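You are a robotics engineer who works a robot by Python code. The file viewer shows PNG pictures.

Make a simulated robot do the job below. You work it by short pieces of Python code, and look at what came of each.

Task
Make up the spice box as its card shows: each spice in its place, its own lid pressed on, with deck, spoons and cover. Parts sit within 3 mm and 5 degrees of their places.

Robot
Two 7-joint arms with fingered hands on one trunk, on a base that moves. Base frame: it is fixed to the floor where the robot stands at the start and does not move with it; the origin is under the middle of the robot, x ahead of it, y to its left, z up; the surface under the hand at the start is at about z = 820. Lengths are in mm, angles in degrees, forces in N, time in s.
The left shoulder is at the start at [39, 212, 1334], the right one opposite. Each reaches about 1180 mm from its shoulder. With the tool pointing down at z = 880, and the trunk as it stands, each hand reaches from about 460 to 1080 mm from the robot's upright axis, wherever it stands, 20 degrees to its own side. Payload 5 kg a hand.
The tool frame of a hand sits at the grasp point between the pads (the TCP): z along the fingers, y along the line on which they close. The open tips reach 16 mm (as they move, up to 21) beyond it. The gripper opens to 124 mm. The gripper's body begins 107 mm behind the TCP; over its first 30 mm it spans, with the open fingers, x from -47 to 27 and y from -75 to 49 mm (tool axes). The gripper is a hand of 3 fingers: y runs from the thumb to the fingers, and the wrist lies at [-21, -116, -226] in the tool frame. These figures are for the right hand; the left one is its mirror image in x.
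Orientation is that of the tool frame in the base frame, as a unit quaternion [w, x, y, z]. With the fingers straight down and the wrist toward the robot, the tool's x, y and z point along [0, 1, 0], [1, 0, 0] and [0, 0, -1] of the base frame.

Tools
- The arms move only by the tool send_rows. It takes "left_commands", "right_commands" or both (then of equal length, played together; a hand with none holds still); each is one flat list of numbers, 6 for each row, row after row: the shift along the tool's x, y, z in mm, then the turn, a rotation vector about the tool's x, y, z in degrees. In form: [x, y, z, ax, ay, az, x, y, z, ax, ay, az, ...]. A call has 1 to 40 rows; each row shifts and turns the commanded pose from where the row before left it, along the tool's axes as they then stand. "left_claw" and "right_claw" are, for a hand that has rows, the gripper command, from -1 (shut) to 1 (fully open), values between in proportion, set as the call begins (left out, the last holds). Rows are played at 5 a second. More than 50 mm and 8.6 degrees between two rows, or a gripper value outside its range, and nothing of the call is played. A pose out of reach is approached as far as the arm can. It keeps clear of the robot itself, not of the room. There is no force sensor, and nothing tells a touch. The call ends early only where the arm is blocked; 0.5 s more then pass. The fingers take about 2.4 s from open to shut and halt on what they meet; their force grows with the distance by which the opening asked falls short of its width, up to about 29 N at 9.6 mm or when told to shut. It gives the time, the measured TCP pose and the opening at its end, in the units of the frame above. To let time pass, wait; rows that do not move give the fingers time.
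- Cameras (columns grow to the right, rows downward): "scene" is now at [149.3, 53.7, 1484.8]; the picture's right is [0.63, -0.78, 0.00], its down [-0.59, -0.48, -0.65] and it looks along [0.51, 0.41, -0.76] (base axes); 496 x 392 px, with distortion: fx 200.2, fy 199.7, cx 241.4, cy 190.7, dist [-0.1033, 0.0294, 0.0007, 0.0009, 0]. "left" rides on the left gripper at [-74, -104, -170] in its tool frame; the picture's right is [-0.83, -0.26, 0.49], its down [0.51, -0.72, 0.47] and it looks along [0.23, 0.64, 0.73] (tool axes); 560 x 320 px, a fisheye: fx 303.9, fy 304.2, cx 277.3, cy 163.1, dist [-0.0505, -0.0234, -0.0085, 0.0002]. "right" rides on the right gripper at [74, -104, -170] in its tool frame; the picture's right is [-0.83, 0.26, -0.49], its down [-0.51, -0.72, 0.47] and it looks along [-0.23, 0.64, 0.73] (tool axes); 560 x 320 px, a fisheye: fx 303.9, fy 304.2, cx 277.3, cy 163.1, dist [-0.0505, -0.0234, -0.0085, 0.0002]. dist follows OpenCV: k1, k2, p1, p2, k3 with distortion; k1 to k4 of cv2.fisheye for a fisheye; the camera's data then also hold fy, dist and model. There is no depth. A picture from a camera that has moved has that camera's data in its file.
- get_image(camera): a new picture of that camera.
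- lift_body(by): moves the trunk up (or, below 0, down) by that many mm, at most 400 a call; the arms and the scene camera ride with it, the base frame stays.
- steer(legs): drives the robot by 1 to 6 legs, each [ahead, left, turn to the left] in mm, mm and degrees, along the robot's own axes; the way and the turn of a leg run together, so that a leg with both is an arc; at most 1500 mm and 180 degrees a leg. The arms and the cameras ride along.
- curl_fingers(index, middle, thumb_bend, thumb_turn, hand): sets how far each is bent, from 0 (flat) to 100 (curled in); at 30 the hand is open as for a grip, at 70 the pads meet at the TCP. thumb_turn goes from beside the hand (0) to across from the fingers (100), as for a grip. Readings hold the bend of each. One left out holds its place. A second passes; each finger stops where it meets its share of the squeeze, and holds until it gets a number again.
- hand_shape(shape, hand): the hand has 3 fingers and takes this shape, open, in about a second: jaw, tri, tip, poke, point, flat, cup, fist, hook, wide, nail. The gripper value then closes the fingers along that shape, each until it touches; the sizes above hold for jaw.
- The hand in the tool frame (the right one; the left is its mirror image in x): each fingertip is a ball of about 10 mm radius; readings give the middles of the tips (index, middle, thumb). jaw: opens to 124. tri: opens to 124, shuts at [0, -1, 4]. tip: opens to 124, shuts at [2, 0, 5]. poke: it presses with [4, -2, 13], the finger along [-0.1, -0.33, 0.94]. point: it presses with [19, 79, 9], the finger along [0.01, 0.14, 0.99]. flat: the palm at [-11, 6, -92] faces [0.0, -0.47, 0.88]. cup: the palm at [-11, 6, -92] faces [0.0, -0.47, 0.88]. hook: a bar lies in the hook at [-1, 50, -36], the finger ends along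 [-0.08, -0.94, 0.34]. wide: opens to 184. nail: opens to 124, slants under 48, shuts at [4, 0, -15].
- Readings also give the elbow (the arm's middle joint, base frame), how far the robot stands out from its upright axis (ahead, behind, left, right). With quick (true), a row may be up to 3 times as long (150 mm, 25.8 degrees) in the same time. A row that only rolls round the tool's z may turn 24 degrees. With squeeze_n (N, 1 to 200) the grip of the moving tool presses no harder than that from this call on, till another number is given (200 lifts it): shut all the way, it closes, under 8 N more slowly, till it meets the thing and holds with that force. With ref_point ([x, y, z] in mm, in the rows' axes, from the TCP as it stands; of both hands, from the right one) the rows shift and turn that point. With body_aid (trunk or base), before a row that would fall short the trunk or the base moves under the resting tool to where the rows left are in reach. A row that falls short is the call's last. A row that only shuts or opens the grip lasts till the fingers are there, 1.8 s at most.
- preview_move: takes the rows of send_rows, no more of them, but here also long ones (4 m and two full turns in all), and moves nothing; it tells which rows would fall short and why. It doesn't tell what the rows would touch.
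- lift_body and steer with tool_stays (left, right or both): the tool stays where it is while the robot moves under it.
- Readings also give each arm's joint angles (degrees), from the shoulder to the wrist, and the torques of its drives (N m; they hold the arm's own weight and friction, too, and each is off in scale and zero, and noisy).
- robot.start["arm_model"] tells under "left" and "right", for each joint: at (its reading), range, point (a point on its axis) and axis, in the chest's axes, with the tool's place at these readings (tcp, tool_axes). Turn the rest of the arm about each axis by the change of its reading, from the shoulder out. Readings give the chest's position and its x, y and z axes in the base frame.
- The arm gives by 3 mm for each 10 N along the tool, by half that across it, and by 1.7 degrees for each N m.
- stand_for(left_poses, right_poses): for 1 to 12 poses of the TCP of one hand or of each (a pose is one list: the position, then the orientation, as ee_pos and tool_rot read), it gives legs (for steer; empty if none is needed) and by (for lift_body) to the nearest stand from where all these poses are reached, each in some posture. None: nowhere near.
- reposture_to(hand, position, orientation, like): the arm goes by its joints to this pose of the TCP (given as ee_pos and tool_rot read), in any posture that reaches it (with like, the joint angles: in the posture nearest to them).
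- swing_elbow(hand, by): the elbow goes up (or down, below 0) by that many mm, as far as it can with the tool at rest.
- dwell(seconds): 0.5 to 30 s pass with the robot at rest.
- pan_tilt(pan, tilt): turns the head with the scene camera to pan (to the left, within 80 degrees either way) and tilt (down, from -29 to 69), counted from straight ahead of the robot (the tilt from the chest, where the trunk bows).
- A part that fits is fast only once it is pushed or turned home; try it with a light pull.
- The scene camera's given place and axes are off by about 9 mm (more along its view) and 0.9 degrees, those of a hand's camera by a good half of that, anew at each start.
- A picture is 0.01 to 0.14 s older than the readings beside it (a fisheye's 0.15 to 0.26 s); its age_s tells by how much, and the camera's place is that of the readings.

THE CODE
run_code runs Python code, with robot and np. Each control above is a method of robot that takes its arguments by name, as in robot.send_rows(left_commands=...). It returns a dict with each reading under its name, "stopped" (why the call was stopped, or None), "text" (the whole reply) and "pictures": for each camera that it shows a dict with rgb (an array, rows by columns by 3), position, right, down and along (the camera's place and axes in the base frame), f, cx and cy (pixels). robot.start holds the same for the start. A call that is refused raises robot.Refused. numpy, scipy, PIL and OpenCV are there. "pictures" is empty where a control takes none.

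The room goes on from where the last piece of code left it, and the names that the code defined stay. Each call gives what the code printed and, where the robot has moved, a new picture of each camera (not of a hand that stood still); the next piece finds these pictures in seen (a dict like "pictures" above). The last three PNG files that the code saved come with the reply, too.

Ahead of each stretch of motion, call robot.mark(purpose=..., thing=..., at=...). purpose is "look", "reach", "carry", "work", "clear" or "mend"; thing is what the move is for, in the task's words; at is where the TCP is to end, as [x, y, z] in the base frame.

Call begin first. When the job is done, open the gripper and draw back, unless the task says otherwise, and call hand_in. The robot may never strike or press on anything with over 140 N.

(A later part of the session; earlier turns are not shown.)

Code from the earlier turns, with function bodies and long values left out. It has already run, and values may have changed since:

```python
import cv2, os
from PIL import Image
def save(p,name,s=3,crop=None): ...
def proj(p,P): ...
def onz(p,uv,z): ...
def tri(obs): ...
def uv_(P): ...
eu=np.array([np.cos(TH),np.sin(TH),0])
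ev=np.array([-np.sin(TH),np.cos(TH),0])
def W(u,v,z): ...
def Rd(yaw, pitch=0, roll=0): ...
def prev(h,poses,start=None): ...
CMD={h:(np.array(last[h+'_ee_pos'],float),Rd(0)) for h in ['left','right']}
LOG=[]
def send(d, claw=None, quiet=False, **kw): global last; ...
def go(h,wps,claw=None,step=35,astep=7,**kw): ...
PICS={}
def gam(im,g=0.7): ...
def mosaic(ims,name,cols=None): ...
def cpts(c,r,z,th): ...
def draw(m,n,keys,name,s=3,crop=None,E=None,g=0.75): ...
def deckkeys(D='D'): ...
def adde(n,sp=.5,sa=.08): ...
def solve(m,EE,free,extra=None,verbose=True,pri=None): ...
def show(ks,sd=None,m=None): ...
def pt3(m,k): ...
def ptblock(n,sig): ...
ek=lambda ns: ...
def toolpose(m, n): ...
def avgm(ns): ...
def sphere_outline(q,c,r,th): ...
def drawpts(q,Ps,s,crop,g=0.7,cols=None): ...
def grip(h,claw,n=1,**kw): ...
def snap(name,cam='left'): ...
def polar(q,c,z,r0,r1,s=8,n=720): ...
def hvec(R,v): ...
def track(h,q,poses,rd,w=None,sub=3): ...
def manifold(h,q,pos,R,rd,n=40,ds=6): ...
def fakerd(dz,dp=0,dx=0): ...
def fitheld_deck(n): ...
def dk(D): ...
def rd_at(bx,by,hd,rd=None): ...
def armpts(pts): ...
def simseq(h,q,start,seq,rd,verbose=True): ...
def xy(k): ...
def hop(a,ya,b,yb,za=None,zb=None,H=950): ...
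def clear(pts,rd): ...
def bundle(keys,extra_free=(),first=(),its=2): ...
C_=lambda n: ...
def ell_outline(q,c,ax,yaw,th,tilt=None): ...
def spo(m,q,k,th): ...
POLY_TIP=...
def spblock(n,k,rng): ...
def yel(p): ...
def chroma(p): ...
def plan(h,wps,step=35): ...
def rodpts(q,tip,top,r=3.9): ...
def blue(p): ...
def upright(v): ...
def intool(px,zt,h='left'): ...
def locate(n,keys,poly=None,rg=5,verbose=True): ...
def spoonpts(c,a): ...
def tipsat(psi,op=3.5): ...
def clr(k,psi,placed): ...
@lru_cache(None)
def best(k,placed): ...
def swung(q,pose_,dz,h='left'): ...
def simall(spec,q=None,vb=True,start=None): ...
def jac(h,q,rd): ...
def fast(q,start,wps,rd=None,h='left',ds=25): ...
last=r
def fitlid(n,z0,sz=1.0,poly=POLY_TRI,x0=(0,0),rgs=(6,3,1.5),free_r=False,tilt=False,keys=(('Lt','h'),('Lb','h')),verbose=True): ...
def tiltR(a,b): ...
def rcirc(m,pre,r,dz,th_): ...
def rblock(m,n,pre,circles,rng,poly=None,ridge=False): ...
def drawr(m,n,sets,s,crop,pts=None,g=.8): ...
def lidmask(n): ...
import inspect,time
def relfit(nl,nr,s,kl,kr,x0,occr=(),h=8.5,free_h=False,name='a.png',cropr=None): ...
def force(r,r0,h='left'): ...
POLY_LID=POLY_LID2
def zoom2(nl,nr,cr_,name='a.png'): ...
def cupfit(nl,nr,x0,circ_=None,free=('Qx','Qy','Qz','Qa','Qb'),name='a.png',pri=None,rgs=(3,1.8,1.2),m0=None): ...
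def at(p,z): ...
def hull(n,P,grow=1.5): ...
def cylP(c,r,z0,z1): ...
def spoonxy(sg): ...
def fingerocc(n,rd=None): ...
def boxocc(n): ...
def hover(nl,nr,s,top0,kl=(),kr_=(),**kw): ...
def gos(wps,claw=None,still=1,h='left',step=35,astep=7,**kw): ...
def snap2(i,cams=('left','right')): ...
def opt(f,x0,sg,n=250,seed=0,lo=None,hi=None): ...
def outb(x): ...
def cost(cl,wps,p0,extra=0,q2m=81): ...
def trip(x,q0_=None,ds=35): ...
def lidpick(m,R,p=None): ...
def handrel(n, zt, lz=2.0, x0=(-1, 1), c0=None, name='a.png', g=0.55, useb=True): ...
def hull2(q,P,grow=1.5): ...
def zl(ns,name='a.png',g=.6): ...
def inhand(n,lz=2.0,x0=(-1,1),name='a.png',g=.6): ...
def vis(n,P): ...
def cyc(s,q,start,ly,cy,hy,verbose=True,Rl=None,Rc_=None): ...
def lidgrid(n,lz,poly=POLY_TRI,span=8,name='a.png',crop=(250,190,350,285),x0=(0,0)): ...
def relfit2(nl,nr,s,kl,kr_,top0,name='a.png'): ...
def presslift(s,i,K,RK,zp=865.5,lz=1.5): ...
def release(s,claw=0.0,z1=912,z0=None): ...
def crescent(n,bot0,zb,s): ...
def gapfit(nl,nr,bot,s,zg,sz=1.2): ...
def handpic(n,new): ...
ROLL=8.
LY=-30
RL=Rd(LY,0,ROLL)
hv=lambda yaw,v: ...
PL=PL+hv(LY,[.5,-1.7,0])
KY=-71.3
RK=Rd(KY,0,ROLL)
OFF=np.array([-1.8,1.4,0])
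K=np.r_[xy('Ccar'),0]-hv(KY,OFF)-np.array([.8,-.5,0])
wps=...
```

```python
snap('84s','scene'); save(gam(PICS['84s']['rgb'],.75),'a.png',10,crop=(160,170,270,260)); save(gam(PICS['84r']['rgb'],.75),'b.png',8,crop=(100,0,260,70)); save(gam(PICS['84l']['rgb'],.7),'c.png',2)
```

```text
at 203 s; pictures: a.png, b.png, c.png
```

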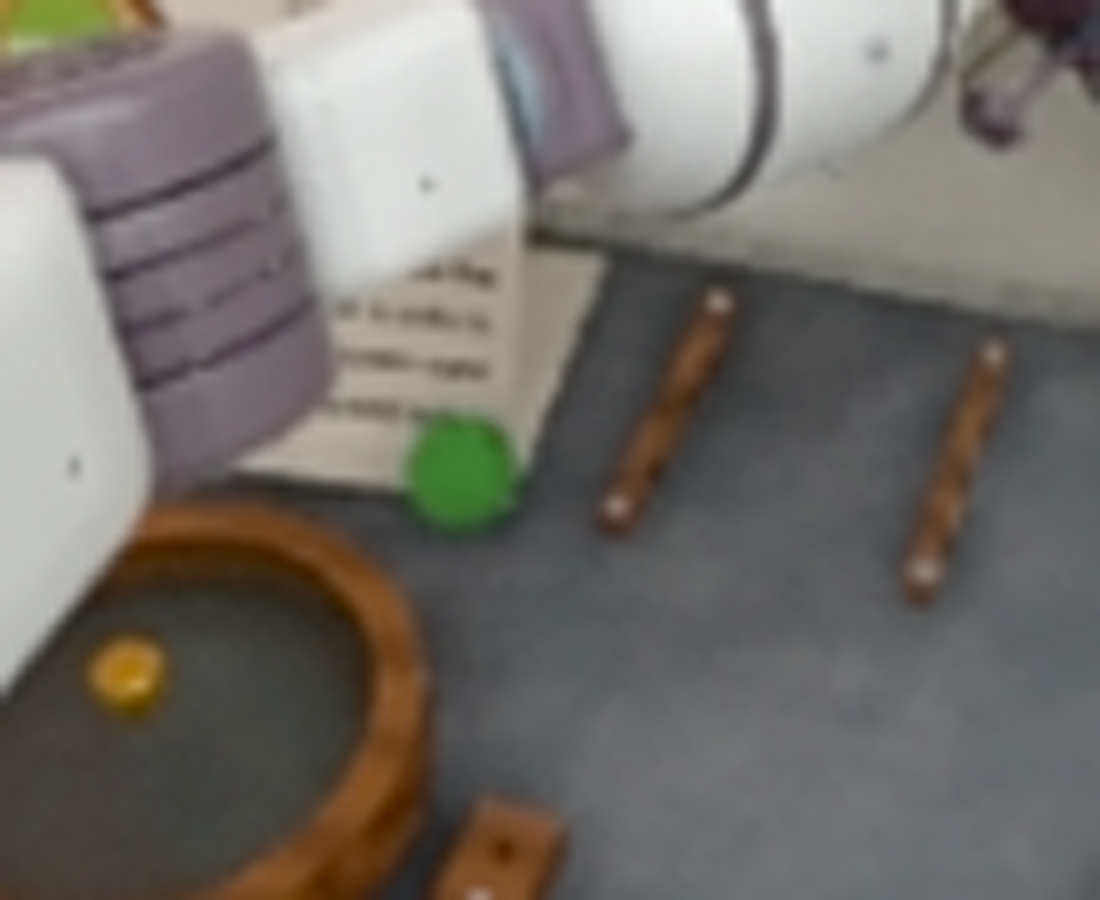

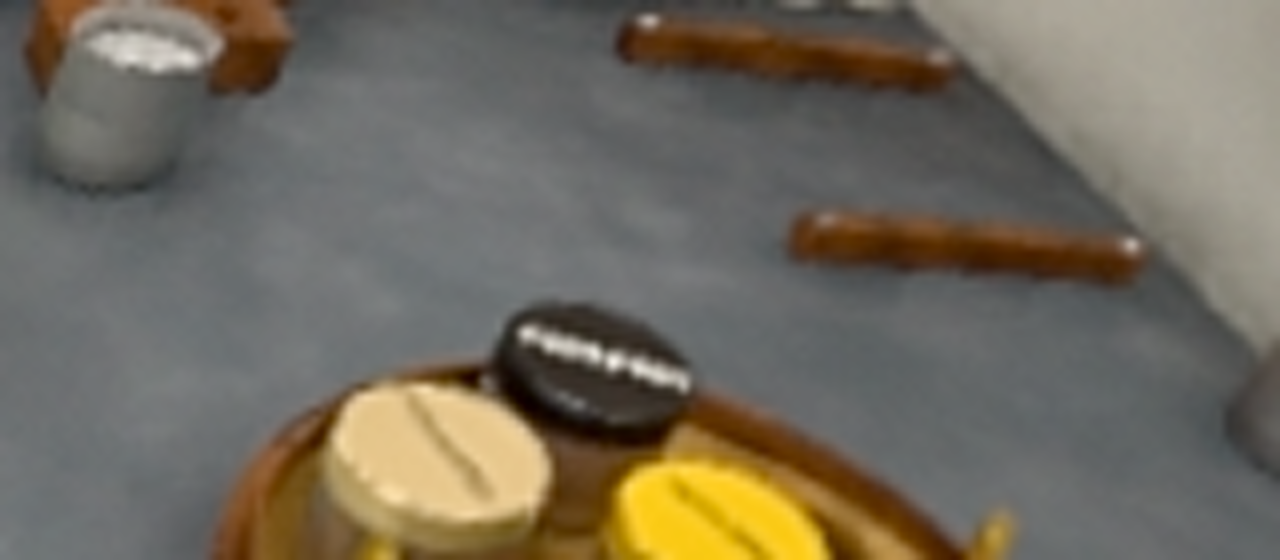

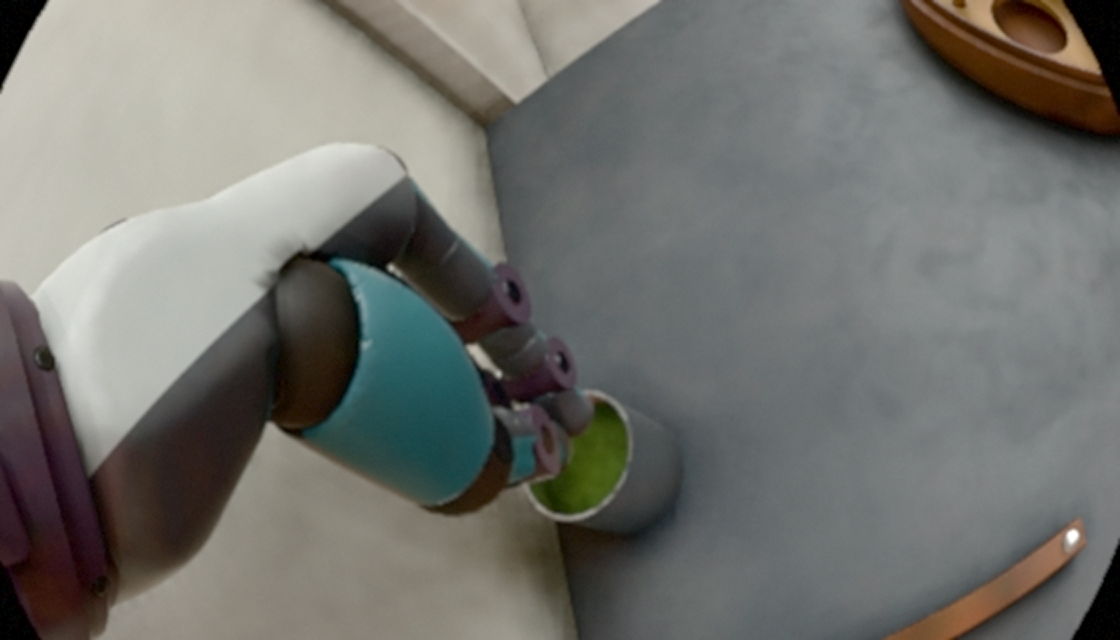

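```python
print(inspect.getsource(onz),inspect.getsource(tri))
q=C_('84s'); px=np.array([160+46.2-.5,170+47.2-.5])
for z in (835,845,850,855): 
    P=np.array(onz(q,px,z)).ravel(); print(z,P.round(),uv_(P).round())
for p_ in ((160+53-.5,170+47.5-.5),(160+24-.5,170+47-.5),(160+61-.5,170+25.7-.5)):
    P=np.array(onz(q,np.array(p_),823)).ravel(); print('card',P.round(),uv_(P).round())
print(uv_(np.array([603.2,683,0])))
```

```text
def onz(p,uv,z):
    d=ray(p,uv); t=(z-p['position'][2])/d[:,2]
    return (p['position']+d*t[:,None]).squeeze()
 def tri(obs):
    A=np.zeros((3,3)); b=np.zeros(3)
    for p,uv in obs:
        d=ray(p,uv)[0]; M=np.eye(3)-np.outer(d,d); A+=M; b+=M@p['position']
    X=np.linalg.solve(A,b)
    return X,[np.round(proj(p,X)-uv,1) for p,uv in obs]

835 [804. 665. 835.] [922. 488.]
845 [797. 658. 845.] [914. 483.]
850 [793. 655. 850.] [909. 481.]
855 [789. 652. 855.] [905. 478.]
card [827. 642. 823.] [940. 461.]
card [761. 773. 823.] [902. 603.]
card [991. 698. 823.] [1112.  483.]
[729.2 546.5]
at 203 s; pictures: none, as the robot has not moved
```

```python
for n,p_ in (('54l',(499,32.5)),('57l',(501,34)),('52l',(293,165.5))):
    P=np.array(onz(C_(n),np.array(p_,float),823)).ravel(); print(n,P.round(),uv_(P).round())
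snapA=PICS['38s']
mosaic([cv2.resize(gam(PICS[n]['rgb'],.75)[185:250,180:250],None,fx=12,fy=12,interpolation=cv2.INTER_CUBIC) for n in ('38s','84s')],'a.png')
for n in ('38s','84s'):
    q=C_(n); print(n,proj(q,np.array([[603.2,683,894.8],W(916,462,823),np.r_[xy('Csal'),869.9]])).round(1))
```

```text
54l [812. 639. 823.] [924. 461.]
57l [814. 637. 823.] [926. 458.]
52l [ 677. 1041.  823.] [874. 882.]
38s [[172.  235.9]
 [210.3 220.4]
 [219.  267.6]]
84s [[172.2 235.8]
 [210.4 220.4]
 [219.1 267.6]]
at 203 s; pictures: a.png
```

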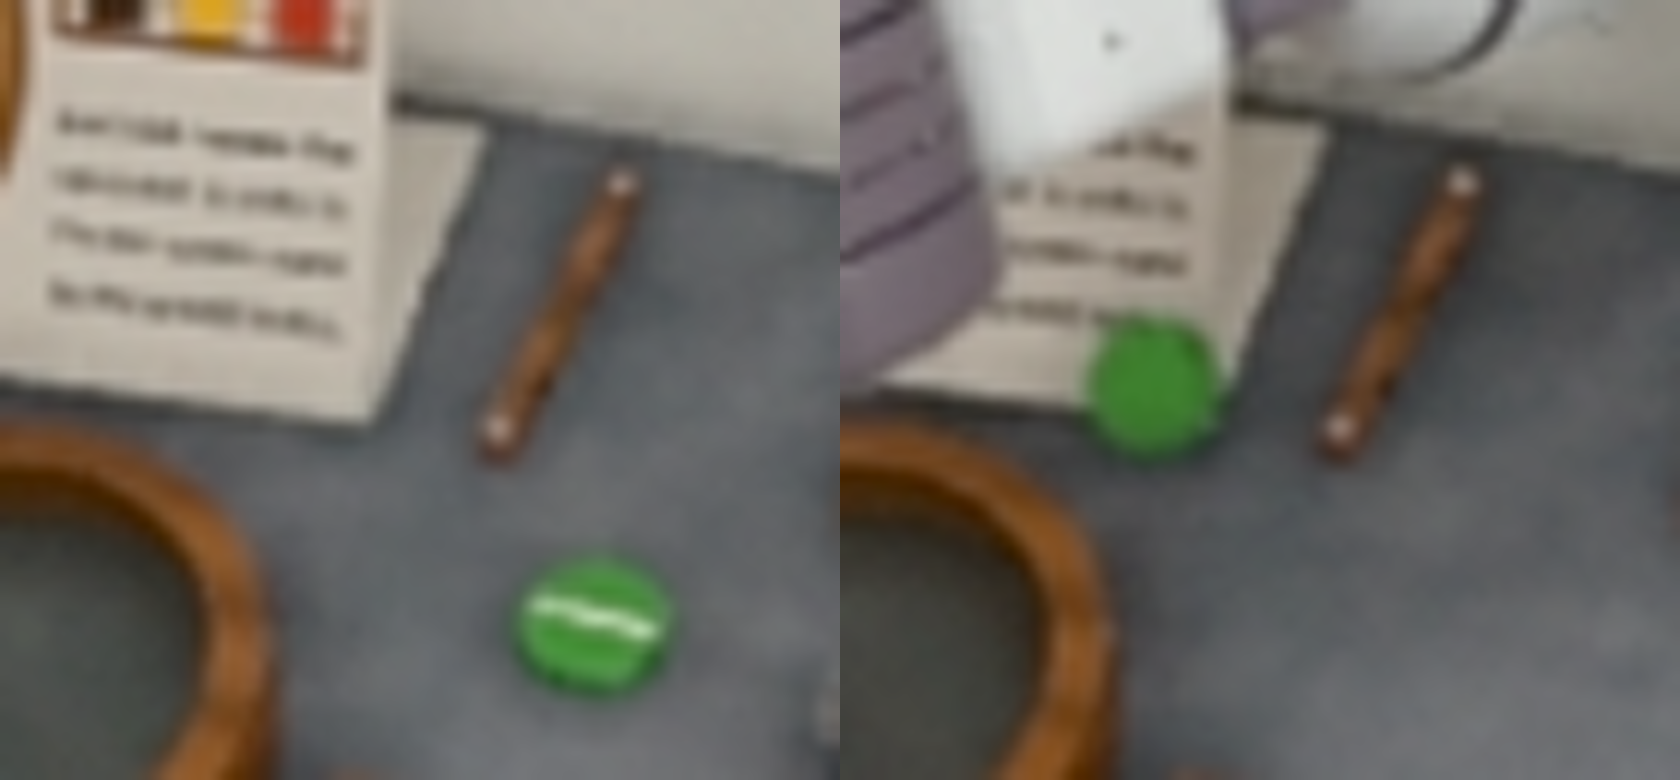

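```python
RM=Rd(-71.5); PM=W(893,478,915)
wps=[(at(K-8*eu,908),RK,18),(at(K-45*eu+35*ev,922),RK,28),(at(PM-40*ev+8*eu,925),RM,40),(PM,RM,18)]
q,cl,mk=fast(last['left_joint angles'],CMD['left'],wps); print(q.round(),cl,mk[-1]); print(prev('left',[w[:2] for w in wps])['text'].split('\n')[0])
robot.mark(purpose='mend',thing='cardamom lid',at=list(PM))
gos(wps,claw=.35,still=2); ROLL=0.; snap2(85); snap('85s','scene')
save(gam(PICS['85l']['rgb'],.7),'a.png',2); save(gam(PICS['85l']['rgb'],.7),'b.png',8,crop=(240,170,370,300))
```

```text
[ 59.  68. -62.  77. 115. -64. -77.] {'jl': 48, 'q2': 67, 'lsh': 191, 'rsh': 396, 'wall': 163, 'tab': 165, 'body': 210} [ 490.  698. 1245.]
every row is in reach
left t 207.1 stop None pos [776.9 647.8 913.1] err [-0.6 -1.4 -1.9] rot [-0.1 -0.1  0. ] w 82.5 elbow uvz [ 483.  704. 1246.]
   q [58.5, 67.7, -62.0, 77.3, 115.2, -63.9, -77.1] tips [[-13.0, 50.5, 5.1], [12.0, 52.4, 5.5], [-0.3, -52.7, 2.8]] bend [43.0, 43.0, 44.0, 99.0] base [146.1, 143.6, -0.1] chest [140.6, 142.7, 1373.4]
at 207 s; pictures: scene, left, a.png, b.png
```

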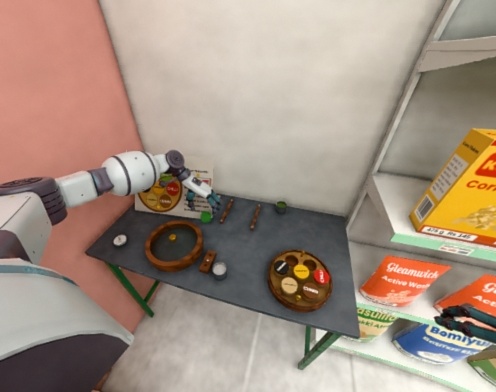

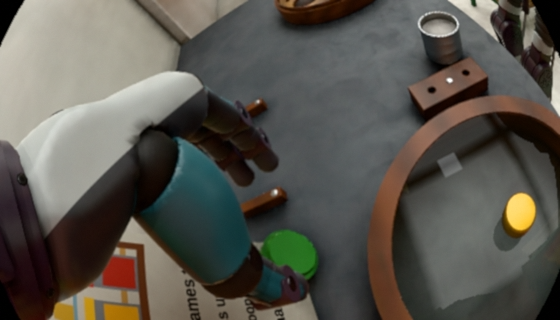

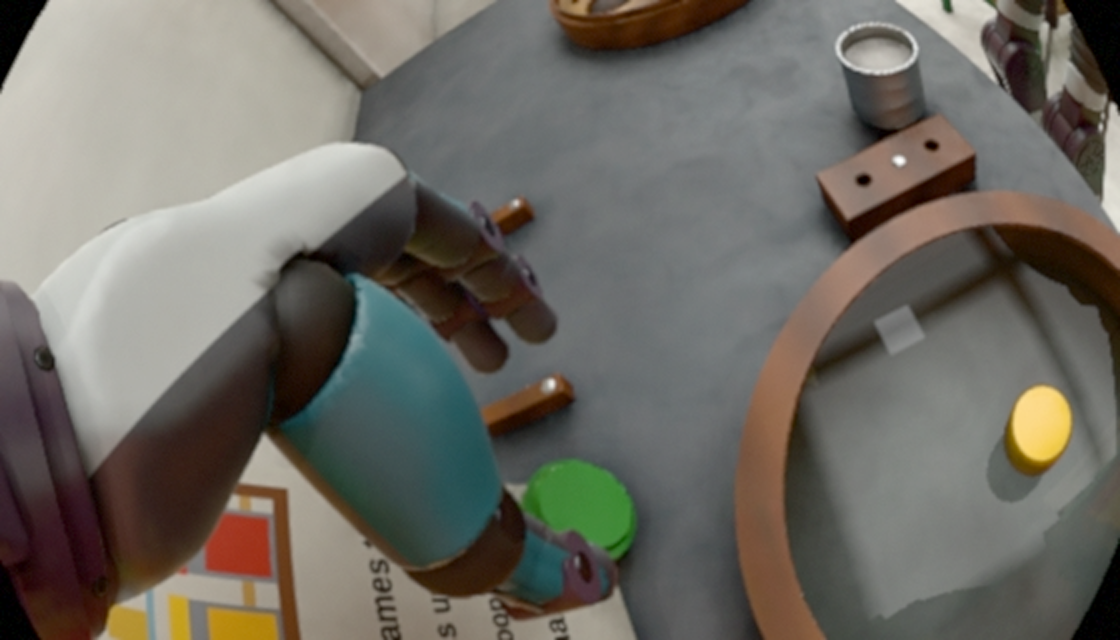

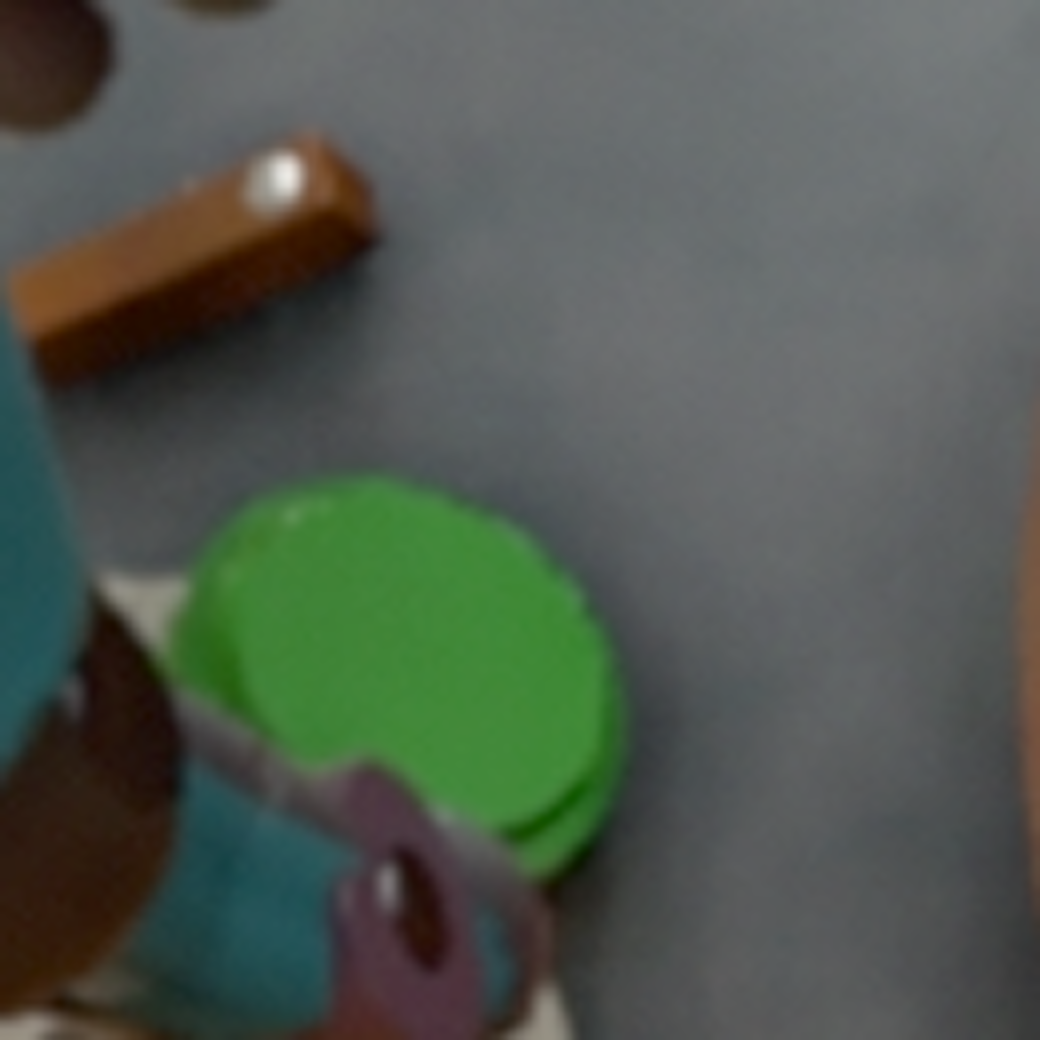

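```python
from scipy.optimize import least_squares
def greenpts(n,crop,occ=(),s=8):
    im=cv2.resize(PICS[n]['rgb'][crop[1]:crop[3],crop[0]:crop[2]].astype(np.float32),None,fx=s,fy=s,interpolation=cv2.INTER_CUBIC)
    g=im[...,1]-.5*(im[...,0]+im[...,2]); th_=.5*np.percentile(g[g>15],70); mk=(g>th_).astype(np.uint8)
    cs=max(cv2.findContours(mk,cv2.RETR_EXTERNAL,cv2.CHAIN_APPROX_NONE)[0],key=len)[:,0][::s]
    P=(cs+.5)/s-.5+crop[:2]
    for o in occ: P=np.array([p for p in P if cv2.pointPolygonTest(np.array(o,np.float32),tuple(map(float,p)),False)<0])
    return P
t72=np.linspace(0,2*np.pi,72,endpoint=False)
LIDP=[(26.2,0),(27.3,1.2),(27.3,9),(24,9),(24,14.5)]
def lid3(x,prof=LIDP):  # x: top-face centre, a,b lean of the underside normal
    R=tiltR(x[3],x[4]); return [x[:3]+cpts((0,0),r_,s_,t72)@R.T for r_,s_ in prof]
def silres(q,P3,pts):
    hl=cv2.convexHull(proj(q,P3).astype(np.float32)); return np.array([cv2.pointPolygonTest(hl,tuple(map(float,p)),True) for p in pts])
occ=[[(255,252),(262,254),(282,263),(286,263),(296,269),(311,280),(311,300),(250,300)]]
pl=greenpts('85l',(250,220,330,290),occ); ps_=greenpts('85s',(196,208,218,228))
plug=np.array([(603,738),(585,775),(545,815),(510,830),(243,685),(232,630)])/8+[240,170]-.5
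print(len(pl),len(ps_))
cA,cB=W(924,460,823),W(874,882,823); ce=(cB-cA)/np.linalg.norm(cB-cA); cf=np.array([-ce[1],ce[0],0]); print('front dir',cf)
def f(x):
    C3=lid3(x); A=np.vstack(C3); ql,qs=C_('85l'),C_('85s')
    return np.r_[silres(ql,A,pl)/.5,(silres({**qs,'cx':qs['cx']+x[5],'cy':qs['cy']+x[6]},A,ps_))/.4,silres(ql,C3[-1],plug)/.7,(A[:,2].min()-823)/1.,x[5:7]/.6]
for a0,b0 in ((-57,-19),(-40,-12),(-20,-10)):
    s_=least_squares(f,np.r_[W(915,482,846),a0,b0,0,0],diff_step=1e-4,x_scale=1,loss='soft_l1',method='trf'); x=s_.x
    n_=tiltR(x[3],x[4])[:,2]; print(s_.cost.round(1),x.round(1),uv_(x[:3]).round(1),'lean',np.degrees(np.arccos(n_[2])).round(1),'az',np.degrees(np.arctan2(n_[1],n_[0])).round(1),np.degrees(np.arctan2(cf[1],cf[0])).round(1))
    if a0==-57: XL=x
im=drawpts(C_('85l'),lid3(XL),10,(250,215,335,295),.7); im2=drawpts(C_('85s'),lid3(XL),20,(186,198,226,238),.7); mosaic([im[:800,:800],im2[:800,:800]],'a.png')
```

```text
102 32
front dir [-0.9 -0.3  0. ]
72.7 [802.5 659.4 840.5 -53.7 -21.1   0.    0. ] [919.5 483. ] lean 57.7 az -158.6 -161.5
72.7 [802.5 659.4 840.5 -53.7 -21.1   0.    0. ] [919.5 483. ] lean 57.7 az -158.6 -161.5
72.7 [802.5 659.4 840.4 -53.7 -20.9  -0.    0. ] [919.5 483. ] lean 57.6 az -158.7 -161.5
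at 207 s; pictures: a.png
```

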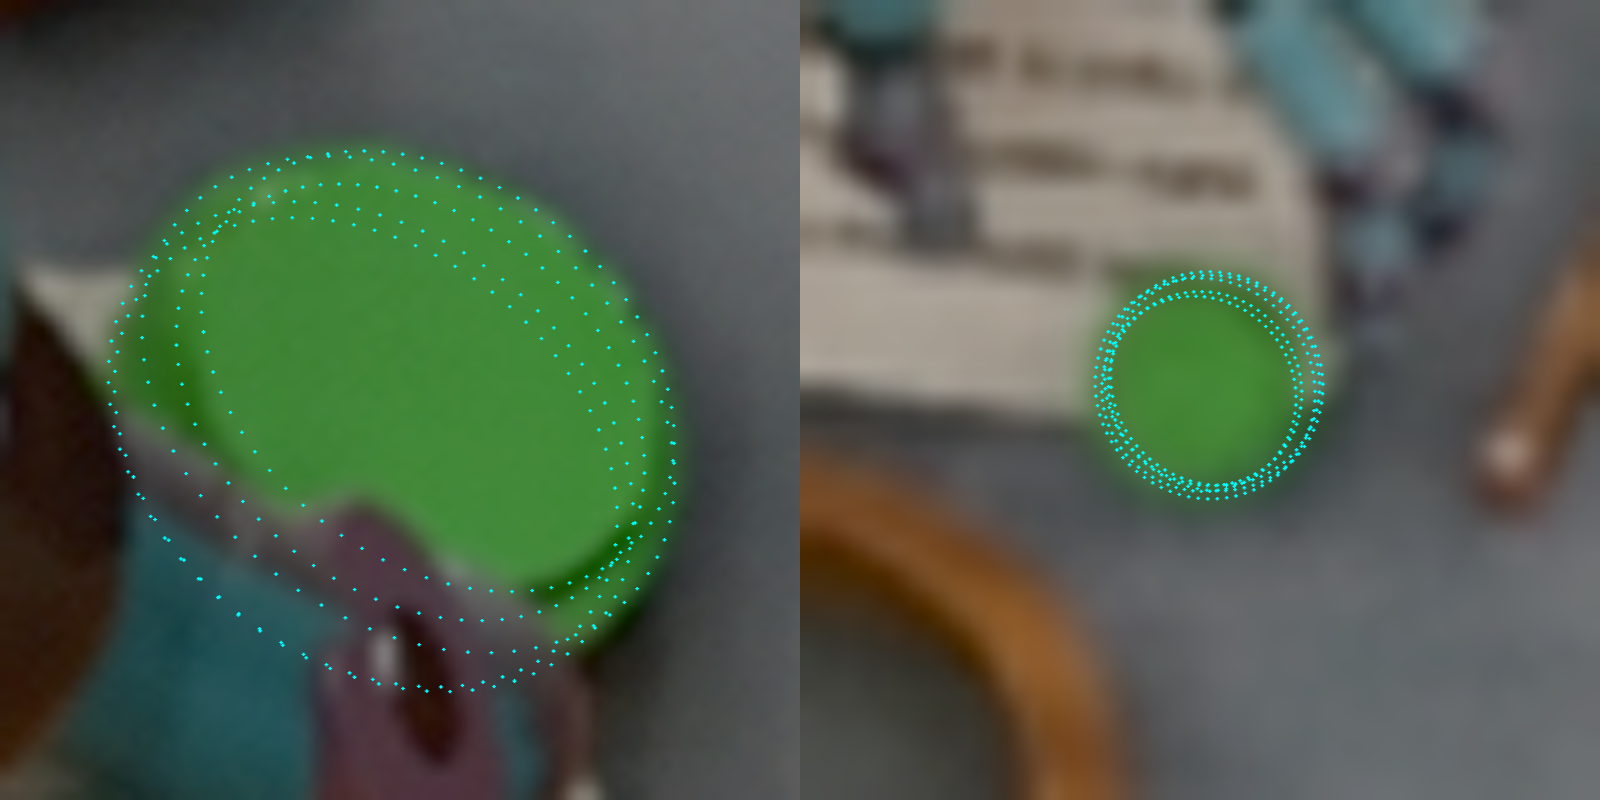

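```python
def lsq(f,x0,h=.05,n=30):
    x=np.array(x0,float); lam=1e-3
    rho=lambda r:np.log1p(r**2).sum()
    for it in range(n):
        r=f(x); J=np.array([(f(x+h*e)-f(x-h*e))/(2*h) for e in np.eye(len(x))]).T; w=1/(1+r**2); Hh=J.T@(J*w[:,None])
        for k in range(8):
            dx=-np.linalg.solve(Hh+lam*np.diag(np.diag(Hh))+1e-9*np.eye(len(x)),J.T@(w*r))
            if rho(f(x+dx))<rho(r): x=x+dx; lam/=3; break
            lam*=5
    return x,np.sqrt(np.diag(np.linalg.inv(Hh+1e-9*np.eye(len(x))))),rho(f(x))
def f(x):
    C3=lid3(x); A=np.vstack(C3); ql,qs=C_('85l'),C_('85s')
    return np.r_[(silres(ql,A,pl)+x[7])/.7,(silres({**qs,'cx':qs['cx']+x[5],'cy':qs['cy']+x[6]},A,ps_)+x[8])/.5,silres(ql,C3[-1],plug)/.7,np.ones(6)*(A[:,2].min()-822.5)/2.,x[5:7]/.5,(x[7]-.5)/.3,(x[8]-.4)/.3]
for a0,b0 in ((-57,-19),(-40,-12)):
    x,sd,c=lsq(f,np.r_[W(915,482,846),a0,b0,0,0,.5,.4]); n_=tiltR(x[3],x[4])[:,2]
    print(round(c,1),x.round(1),sd.round(1),uv_(x[:3]).round(1),'lean',np.degrees(np.arccos(n_[2])).round(1),'az',np.degrees(np.arctan2(n_[1],n_[0])).round(1))
XL=x; A=np.vstack(lid3(XL)); print('front of card foot line: min',((A-cA)@cf).min().round(1),'low point',A[A[:,2].argmin()].round(1),((A[A[:,2].argmin()]-cA)@cf).round(1),'along',((XL[:3]-cA)@ce).round(1),'top',A[A[:,2].argmax()].round(1))
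im=drawpts(C_('85l'),lid3(XL),10,(250,215,335,295),.7); im2=drawpts(C_('85s'),lid3(XL),20,(186,198,226,238),.7); mosaic([im[:800,:800],im2[:800,:800]],'a.png')
for p_ in ((318.5,318),(308,290)): P=onz(C_('85l'),np.array(p_,float),823); print('card foot',((P-cA)@cf).round(1),((P-cA)@ce).round(1))
print('knob',proj(C_('85l'),np.array([[603.2,683,894.8]])))
```

```text
38.8 [800.1 660.3 844.5 -52.6 -21.4   0.1   0.2  -0.8  -0.2] [0.5 0.3 0.8 0.9 1.2 0.2 0.1 0.2 0.1] [917.4 484.3] lean 56.8 az -157.9
38.8 [800.1 660.3 844.5 -52.6 -21.4   0.1   0.2  -0.8  -0.2] [0.5 0.3 0.8 0.9 1.2 0.2 0.1 0.2 0.1] [917.4 484.3] lean 56.8 az -157.9
front of card foot line: min -10.7 low point [785.  655.2 822.3] 19.7 along 24.9 top [801.4 659.9 872.5]
card foot 5.5 85.6
card foot 4.9 55.3
knob [[519.4 212.9]]
at 207 s; pictures: a.png
```

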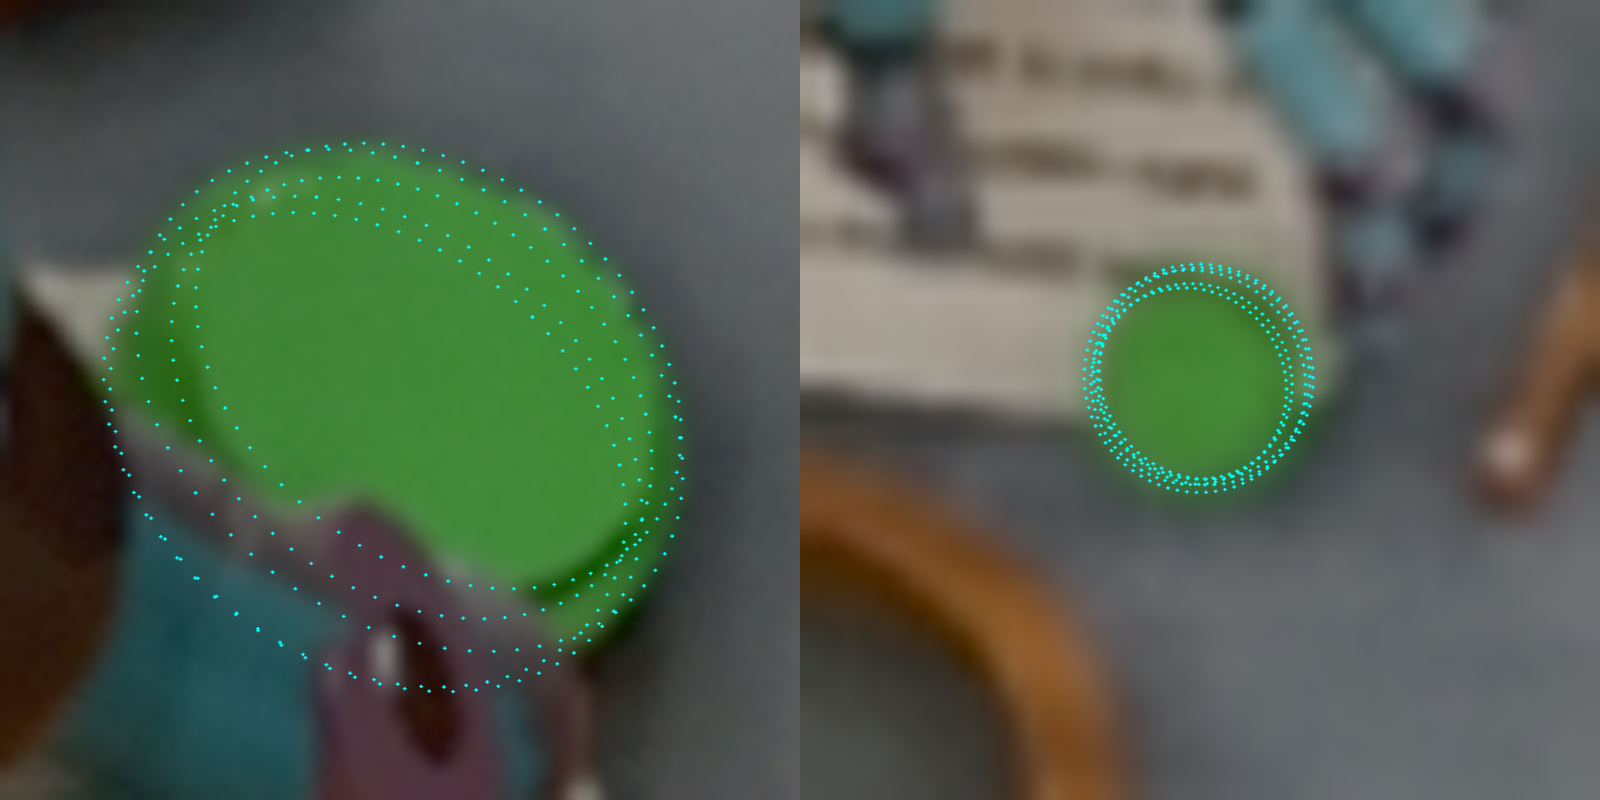

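```python
seen_=set()
for r in LOG:
    if r.get('left_shape')=='tip':
        k=round(r['left_gripper_width']/3)
        if k not in seen_: seen_.add(k); print(r['left_gripper_width'],r['left_fingertips'],r['left_bend'])
print(set(r.get('left_shape') for r in LOG))
X,e=tri([(C_('52l'),np.array([418,90.])),(C_('53l'),np.array([410,49.5])),(C_('54l'),np.array([283.5,73.])),(C_('57l'),np.array([285.5,76.]))]); print(X.round(1),e,'front',((X-cA)@cf).round(1),'lean',np.degrees(np.arctan2(5-(X-cA)@cf,X[2]-823)))
X,e=tri([(C_('85l'),np.array([143.5,244.])),(C_('38s'),np.array([210.0,186.0]))]); print(X.round(1),e)
tipn=[k for k in PICS if PICS[k]['cam']=='left' and PICS[k].get('poly') is POLY_TIP]; print(tipn)
mosaic([gam(PICS[n]['rgb'],.7) for n in ('27l','28l','29l','37l')],'a.png',2); save(gam(PICS['37r']['rgb'],.75),'b.png',7,crop=(140,0,290,110)); save(gam(PICS['38s']['rgb'],.75),'c.png',9,crop=(125,145,235,235))
```

```text
26.1 [[-3.2, 20.6, 4.7], [12.4, -3.6, -57.0], [-0.1, -22.9, 1.7]] [62.0, 93.0, 61.0, 100.0]
23.7 [[-2.0, 20.8, 4.7], [12.4, -3.6, -57.0], [0.0, -22.5, 3.9]] [61.0, 93.0, 63.0, 100.0]
3.9 [[-3.2, 12.8, 5.4], [13.2, -4.5, -63.8], [0.0, -11.5, 4.2]] [67.0, 97.0, 70.0, 100.0]
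1.2 [[-3.1, 8.7, 6.2], [12.9, -4.3, -71.0], [1.3, -12.0, 3.0]] [68.0, 100.0, 68.0, 100.0]
18.1 [[-2.1, 18.1, 4.4], [12.3, -3.8, -57.5], [0.0, -17.2, 2.6]] [64.0, 93.0, 65.0, 100.0]
7.4 [[-4.1, 13.3, 4.0], [11.8, -5.1, -61.4], [-0.9, -9.8, 2.7]] [68.0, 95.0, 71.0, 100.0]
21.0 [[-1.9, 20.2, 4.9], [12.3, -4.6, -56.3], [-0.2, -20.5, 2.9]] [62.0, 93.0, 63.0, 100.0]
{'tip', 'jaw', 'tri'}
[733.8 911.9 856.7] [array([-0.4, -1.3]), array([0.7, 0.6]), array([-0.7,  0.8]), array([ 0.5, -0.2])] front -13.0 lean 28.110617242133003
[873.5 673.  962.2] [array([-12.4,  -0.5]), array([-0.2,  2.1])]
['14l', '15l', '16l', '17l', '18l', '19l', '20l', '21l', '22l', '23l', '24l', '25l', '26l', '27l', '28l', '31l', '32l', '33l', '34l', '35l', '36l', '37l']
at 207 s; pictures: a.png, b.png, c.png
```

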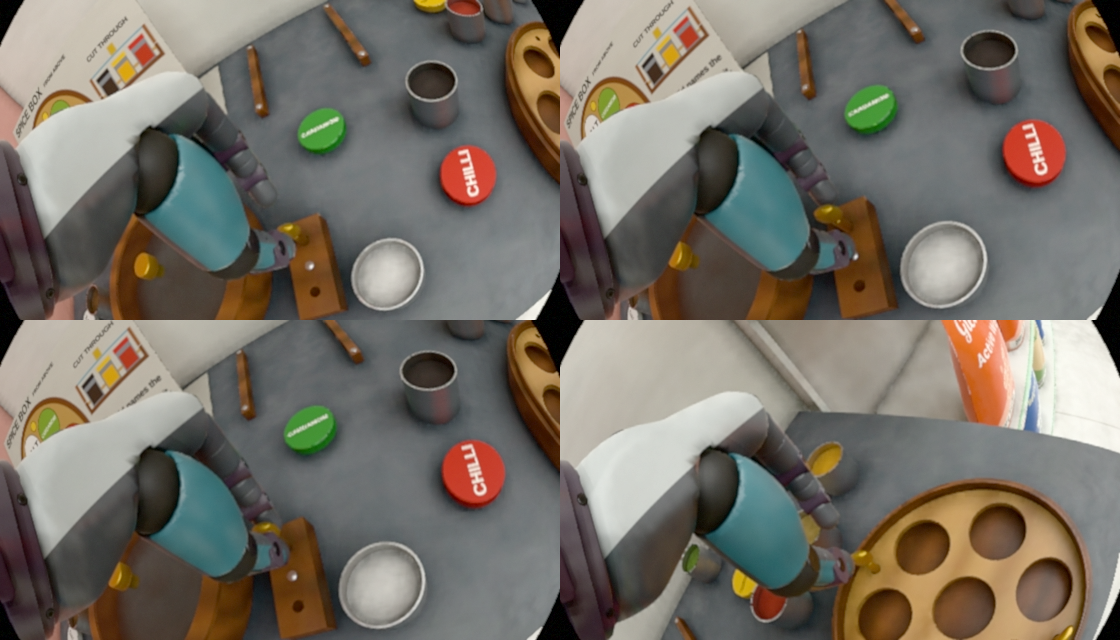

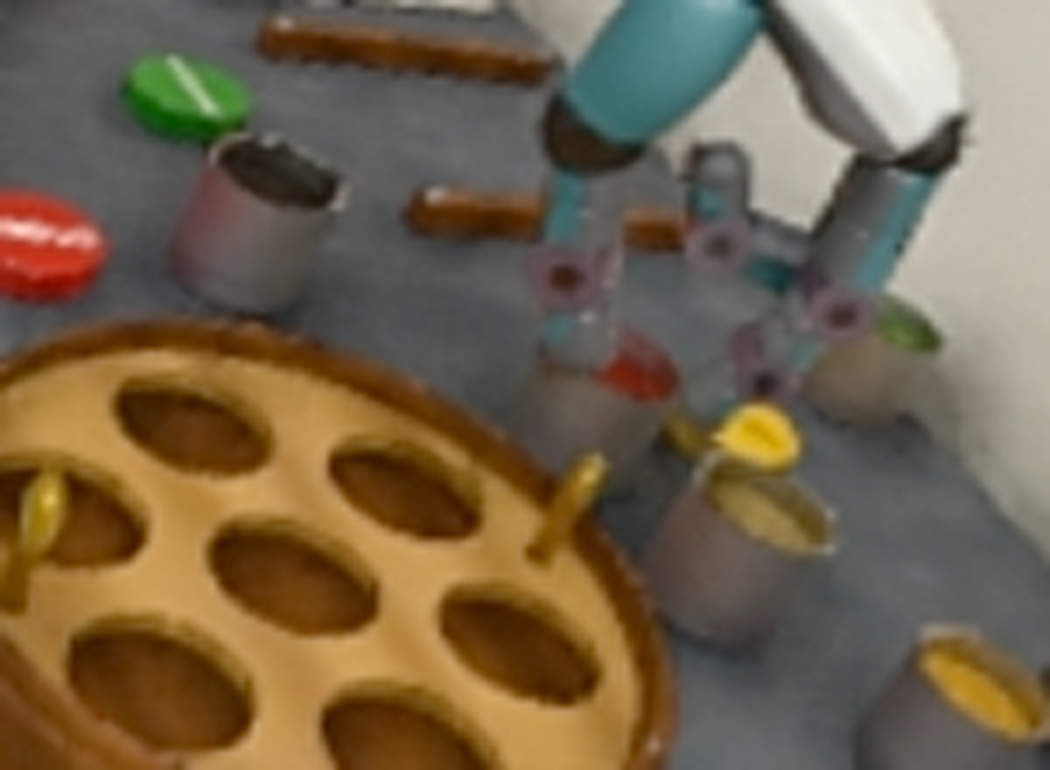

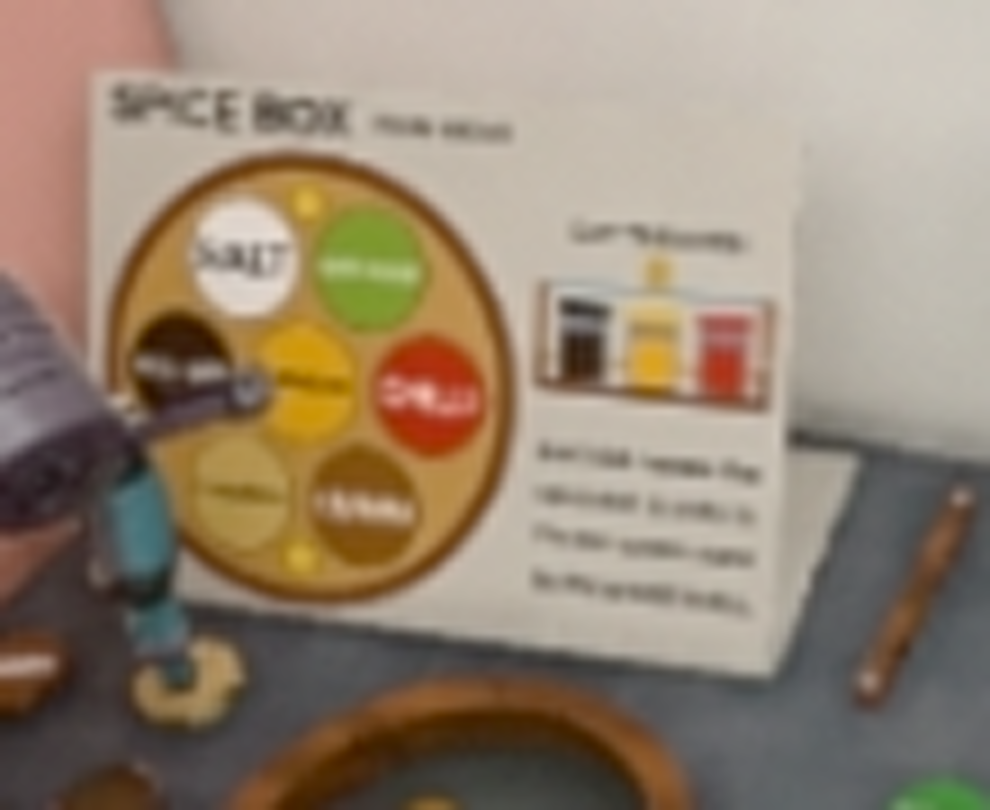

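```python
nL=tiltR(XL[3],XL[4])[:,2]; fL=np.r_[nL[:2],0]/np.linalg.norm(nL[:2]); upL=np.cross(nL,np.cross([0,0,1],nL)); upL/=np.linalg.norm(upL)
PP=XL[:3]+8.5*nL+6*upL; print(PP.round(1),fL.round(2),upL.round(2))
FY=-68.; RF=Rd(FY); TP=PP-hv(FY,[0,-1.2,-3.8]); print(TP.round(1), np.array(last['left_ee_pos'])-CMD['left'][0])
TC=TP-(np.array(last['left_ee_pos'])-CMD['left'][0])*[.5,.5,.5]
robot.mark(purpose='mend',thing='cardamom lid',at=list(TP))
last=robot.hand_shape(shape='tip',hand='left'); print(last['left_gripper_width'],last['left_fingertips'],last['stopped'])
gos([(at(TC,895),RF,10),(at(TC,880),RF,6)],claw=.2,still=3); snap2(86,('left',)); snap('86s','scene')
save(gam(PICS['86l']['rgb'],.7),'a.png',8,crop=(220,150,350,300))
```

```text
[796.6 658.9 854.2] [-0.9 -0.4  0. ] [0.5 0.2 0.8]
[797.7 659.3 858. ] [-0.6 -1.4 -1.9]
117.5 [[-0.8, 70.2, 3.5], [13.0, -3.9, -51.1], [-0.5, -72.2, 1.7]] None
left t 210.3 stop None pos [797.6 660.2 880.5] err [-0.4  0.2  0.5] rot [-0.2 -0.5 -0.2] w 72.5 elbow uvz [ 497.  689. 1229.]
   q [58.4, 64.7, -63.4, 71.4, 115.7, -61.6, -78.6] tips [[-0.2, 46.8, 5.2], [13.8, -4.3, -56.8], [0.3, -46.9, 2.9]] bend [45.0, 93.0, 47.0, 100.0] base [146.1, 143.7, -0.1] chest [138.9, 143.9, 1373.3]
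at 210 s; pictures: scene, left, a.png
```

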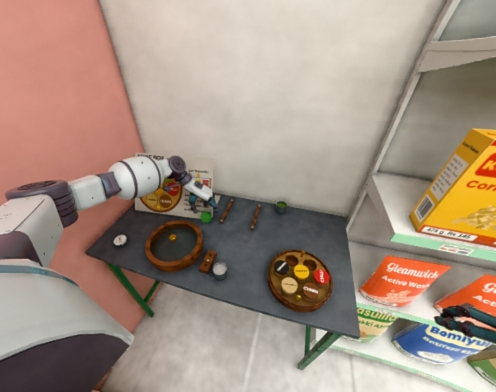

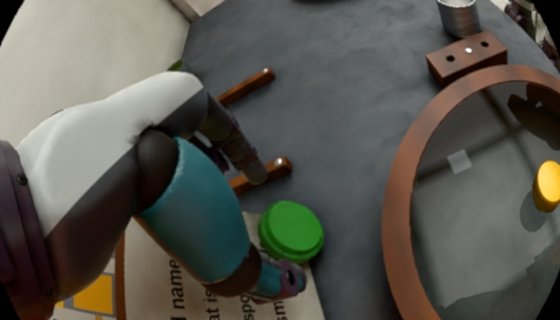

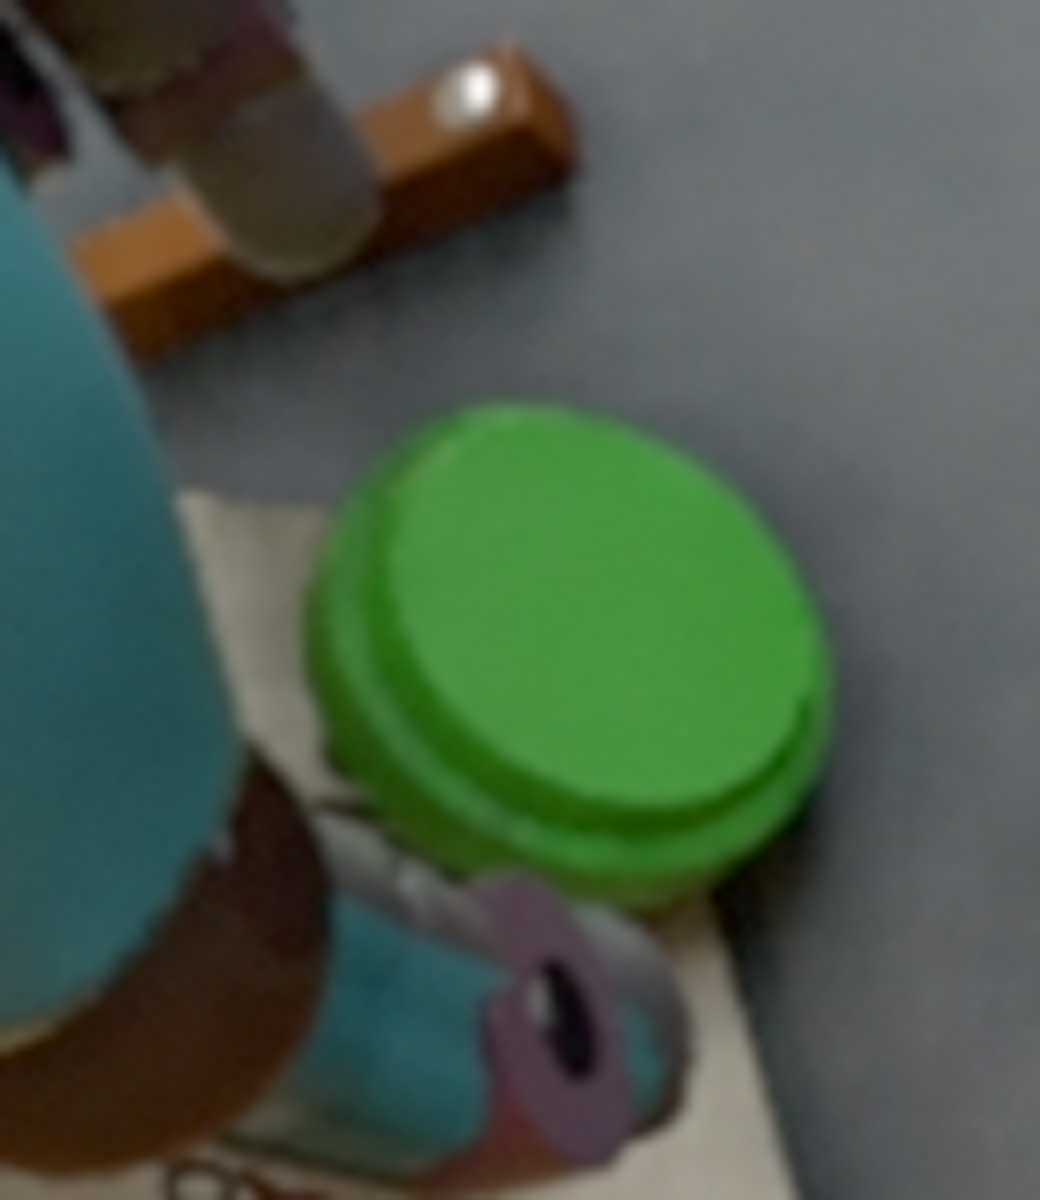

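```python
Z=lambda L_:np.array(L_,float)/8+[220,150]-.5
plug2=Z([(490,410),(430,450),(397,510),(388,570),(410,650),(460,725),(530,778),(610,805),(690,803),(755,775),(800,710)])
base2=Z([(365,580),(385,670),(440,755),(520,815),(610,840),(700,835),(770,795)])
rim2=Z([(325,610),(350,700),(420,790),(520,855),(620,875),(720,860),(790,805)])
pl2=greenpts('86l',(250,192,332,272),[[(270,255),(280,256),(290,257),(297,261),(306,264),(306,280),(265,280)]]); ps2=greenpts('86s',(196,208,218,228))
def prof(x): return [(26.,0),(27.3,1.3),(27.3,x[11]),(x[9],x[11]),(x[9],x[10])]
def f(x):
    C3=lid3(x,prof(x)); A=np.vstack(C3); q1,q2,qs=C_('85l'),C_('86l'),C_('86s'); q1={**q1,'cx':q1['cx']+x[12],'cy':q1['cy']+x[13]}
    return np.r_[(silres(q1,A,pl)+x[7])/.9,(silres(q2,A,pl2)+x[7])/.7,(silres({**qs,'cx':qs['cx']+x[5],'cy':qs['cy']+x[6]},A,ps2)+x[8])/.5,silres(q1,C3[-1],plug)/.7,
      silres(q2,C3[4],plug2)/.3,silres(q2,C3[3],base2)/.4,silres(q2,C3[2],rim2)/.5,np.ones(6)*(A[:,2].min()-822.3)/2.5,x[5:7]/.5,(x[7]-.3)/.3,(x[8]-.3)/.3,(x[10]-15.5)/1,(x[11]-9)/.7,x[12:14]/1.5]
x,sd,c=lsq(f,np.r_[XL[:5],0,0,.3,.3,23,15,9,0,0]); n_=tiltR(x[3],x[4])[:,2]
print(round(c,1),x.round(1),sd.round(1),uv_(x[:3]).round(1),'lean',np.degrees(np.arccos(n_[2])).round(1),'az',np.degrees(np.arctan2(n_[1],n_[0])).round(1))
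XL=x; A=np.vstack(lid3(XL,prof(x))); print('min front',((A-cA)@cf).min().round(1),'low point',A[A[:,2].argmin()].round(1),((A[A[:,2].argmin()]-cA)@cf).round(1))
Image.fromarray(drawpts(C_('86l'),lid3(XL,prof(x)),10,(245,190,335,280),.7)).save('a.png')
for p_ in Z([(790,1190),(715,910)]): P=onz(C_('86l'),p_,823); print('card foot',((P-cA)@cf).round(1),((P-cA)@ce).round(1))
```

```text
101.0 [797.5 657.3 844.8 -47.8 -14.3  -0.3  -0.   -0.2  -0.1  22.7   8.2   2.7  -0.1   0.7] [0.5 0.4 0.9 0.4 0.5 0.2 0.2 0.2 0.1 0.1 0.4 0.5 0.1 0.2] [914.2 481.9] lean 49.9 az -163.3
min front -9.6 low point [779.4 652.8 824.8] 25.7
card foot 4.7 80.2
card foot 5.5 47.8
at 210 s; pictures: a.png
```

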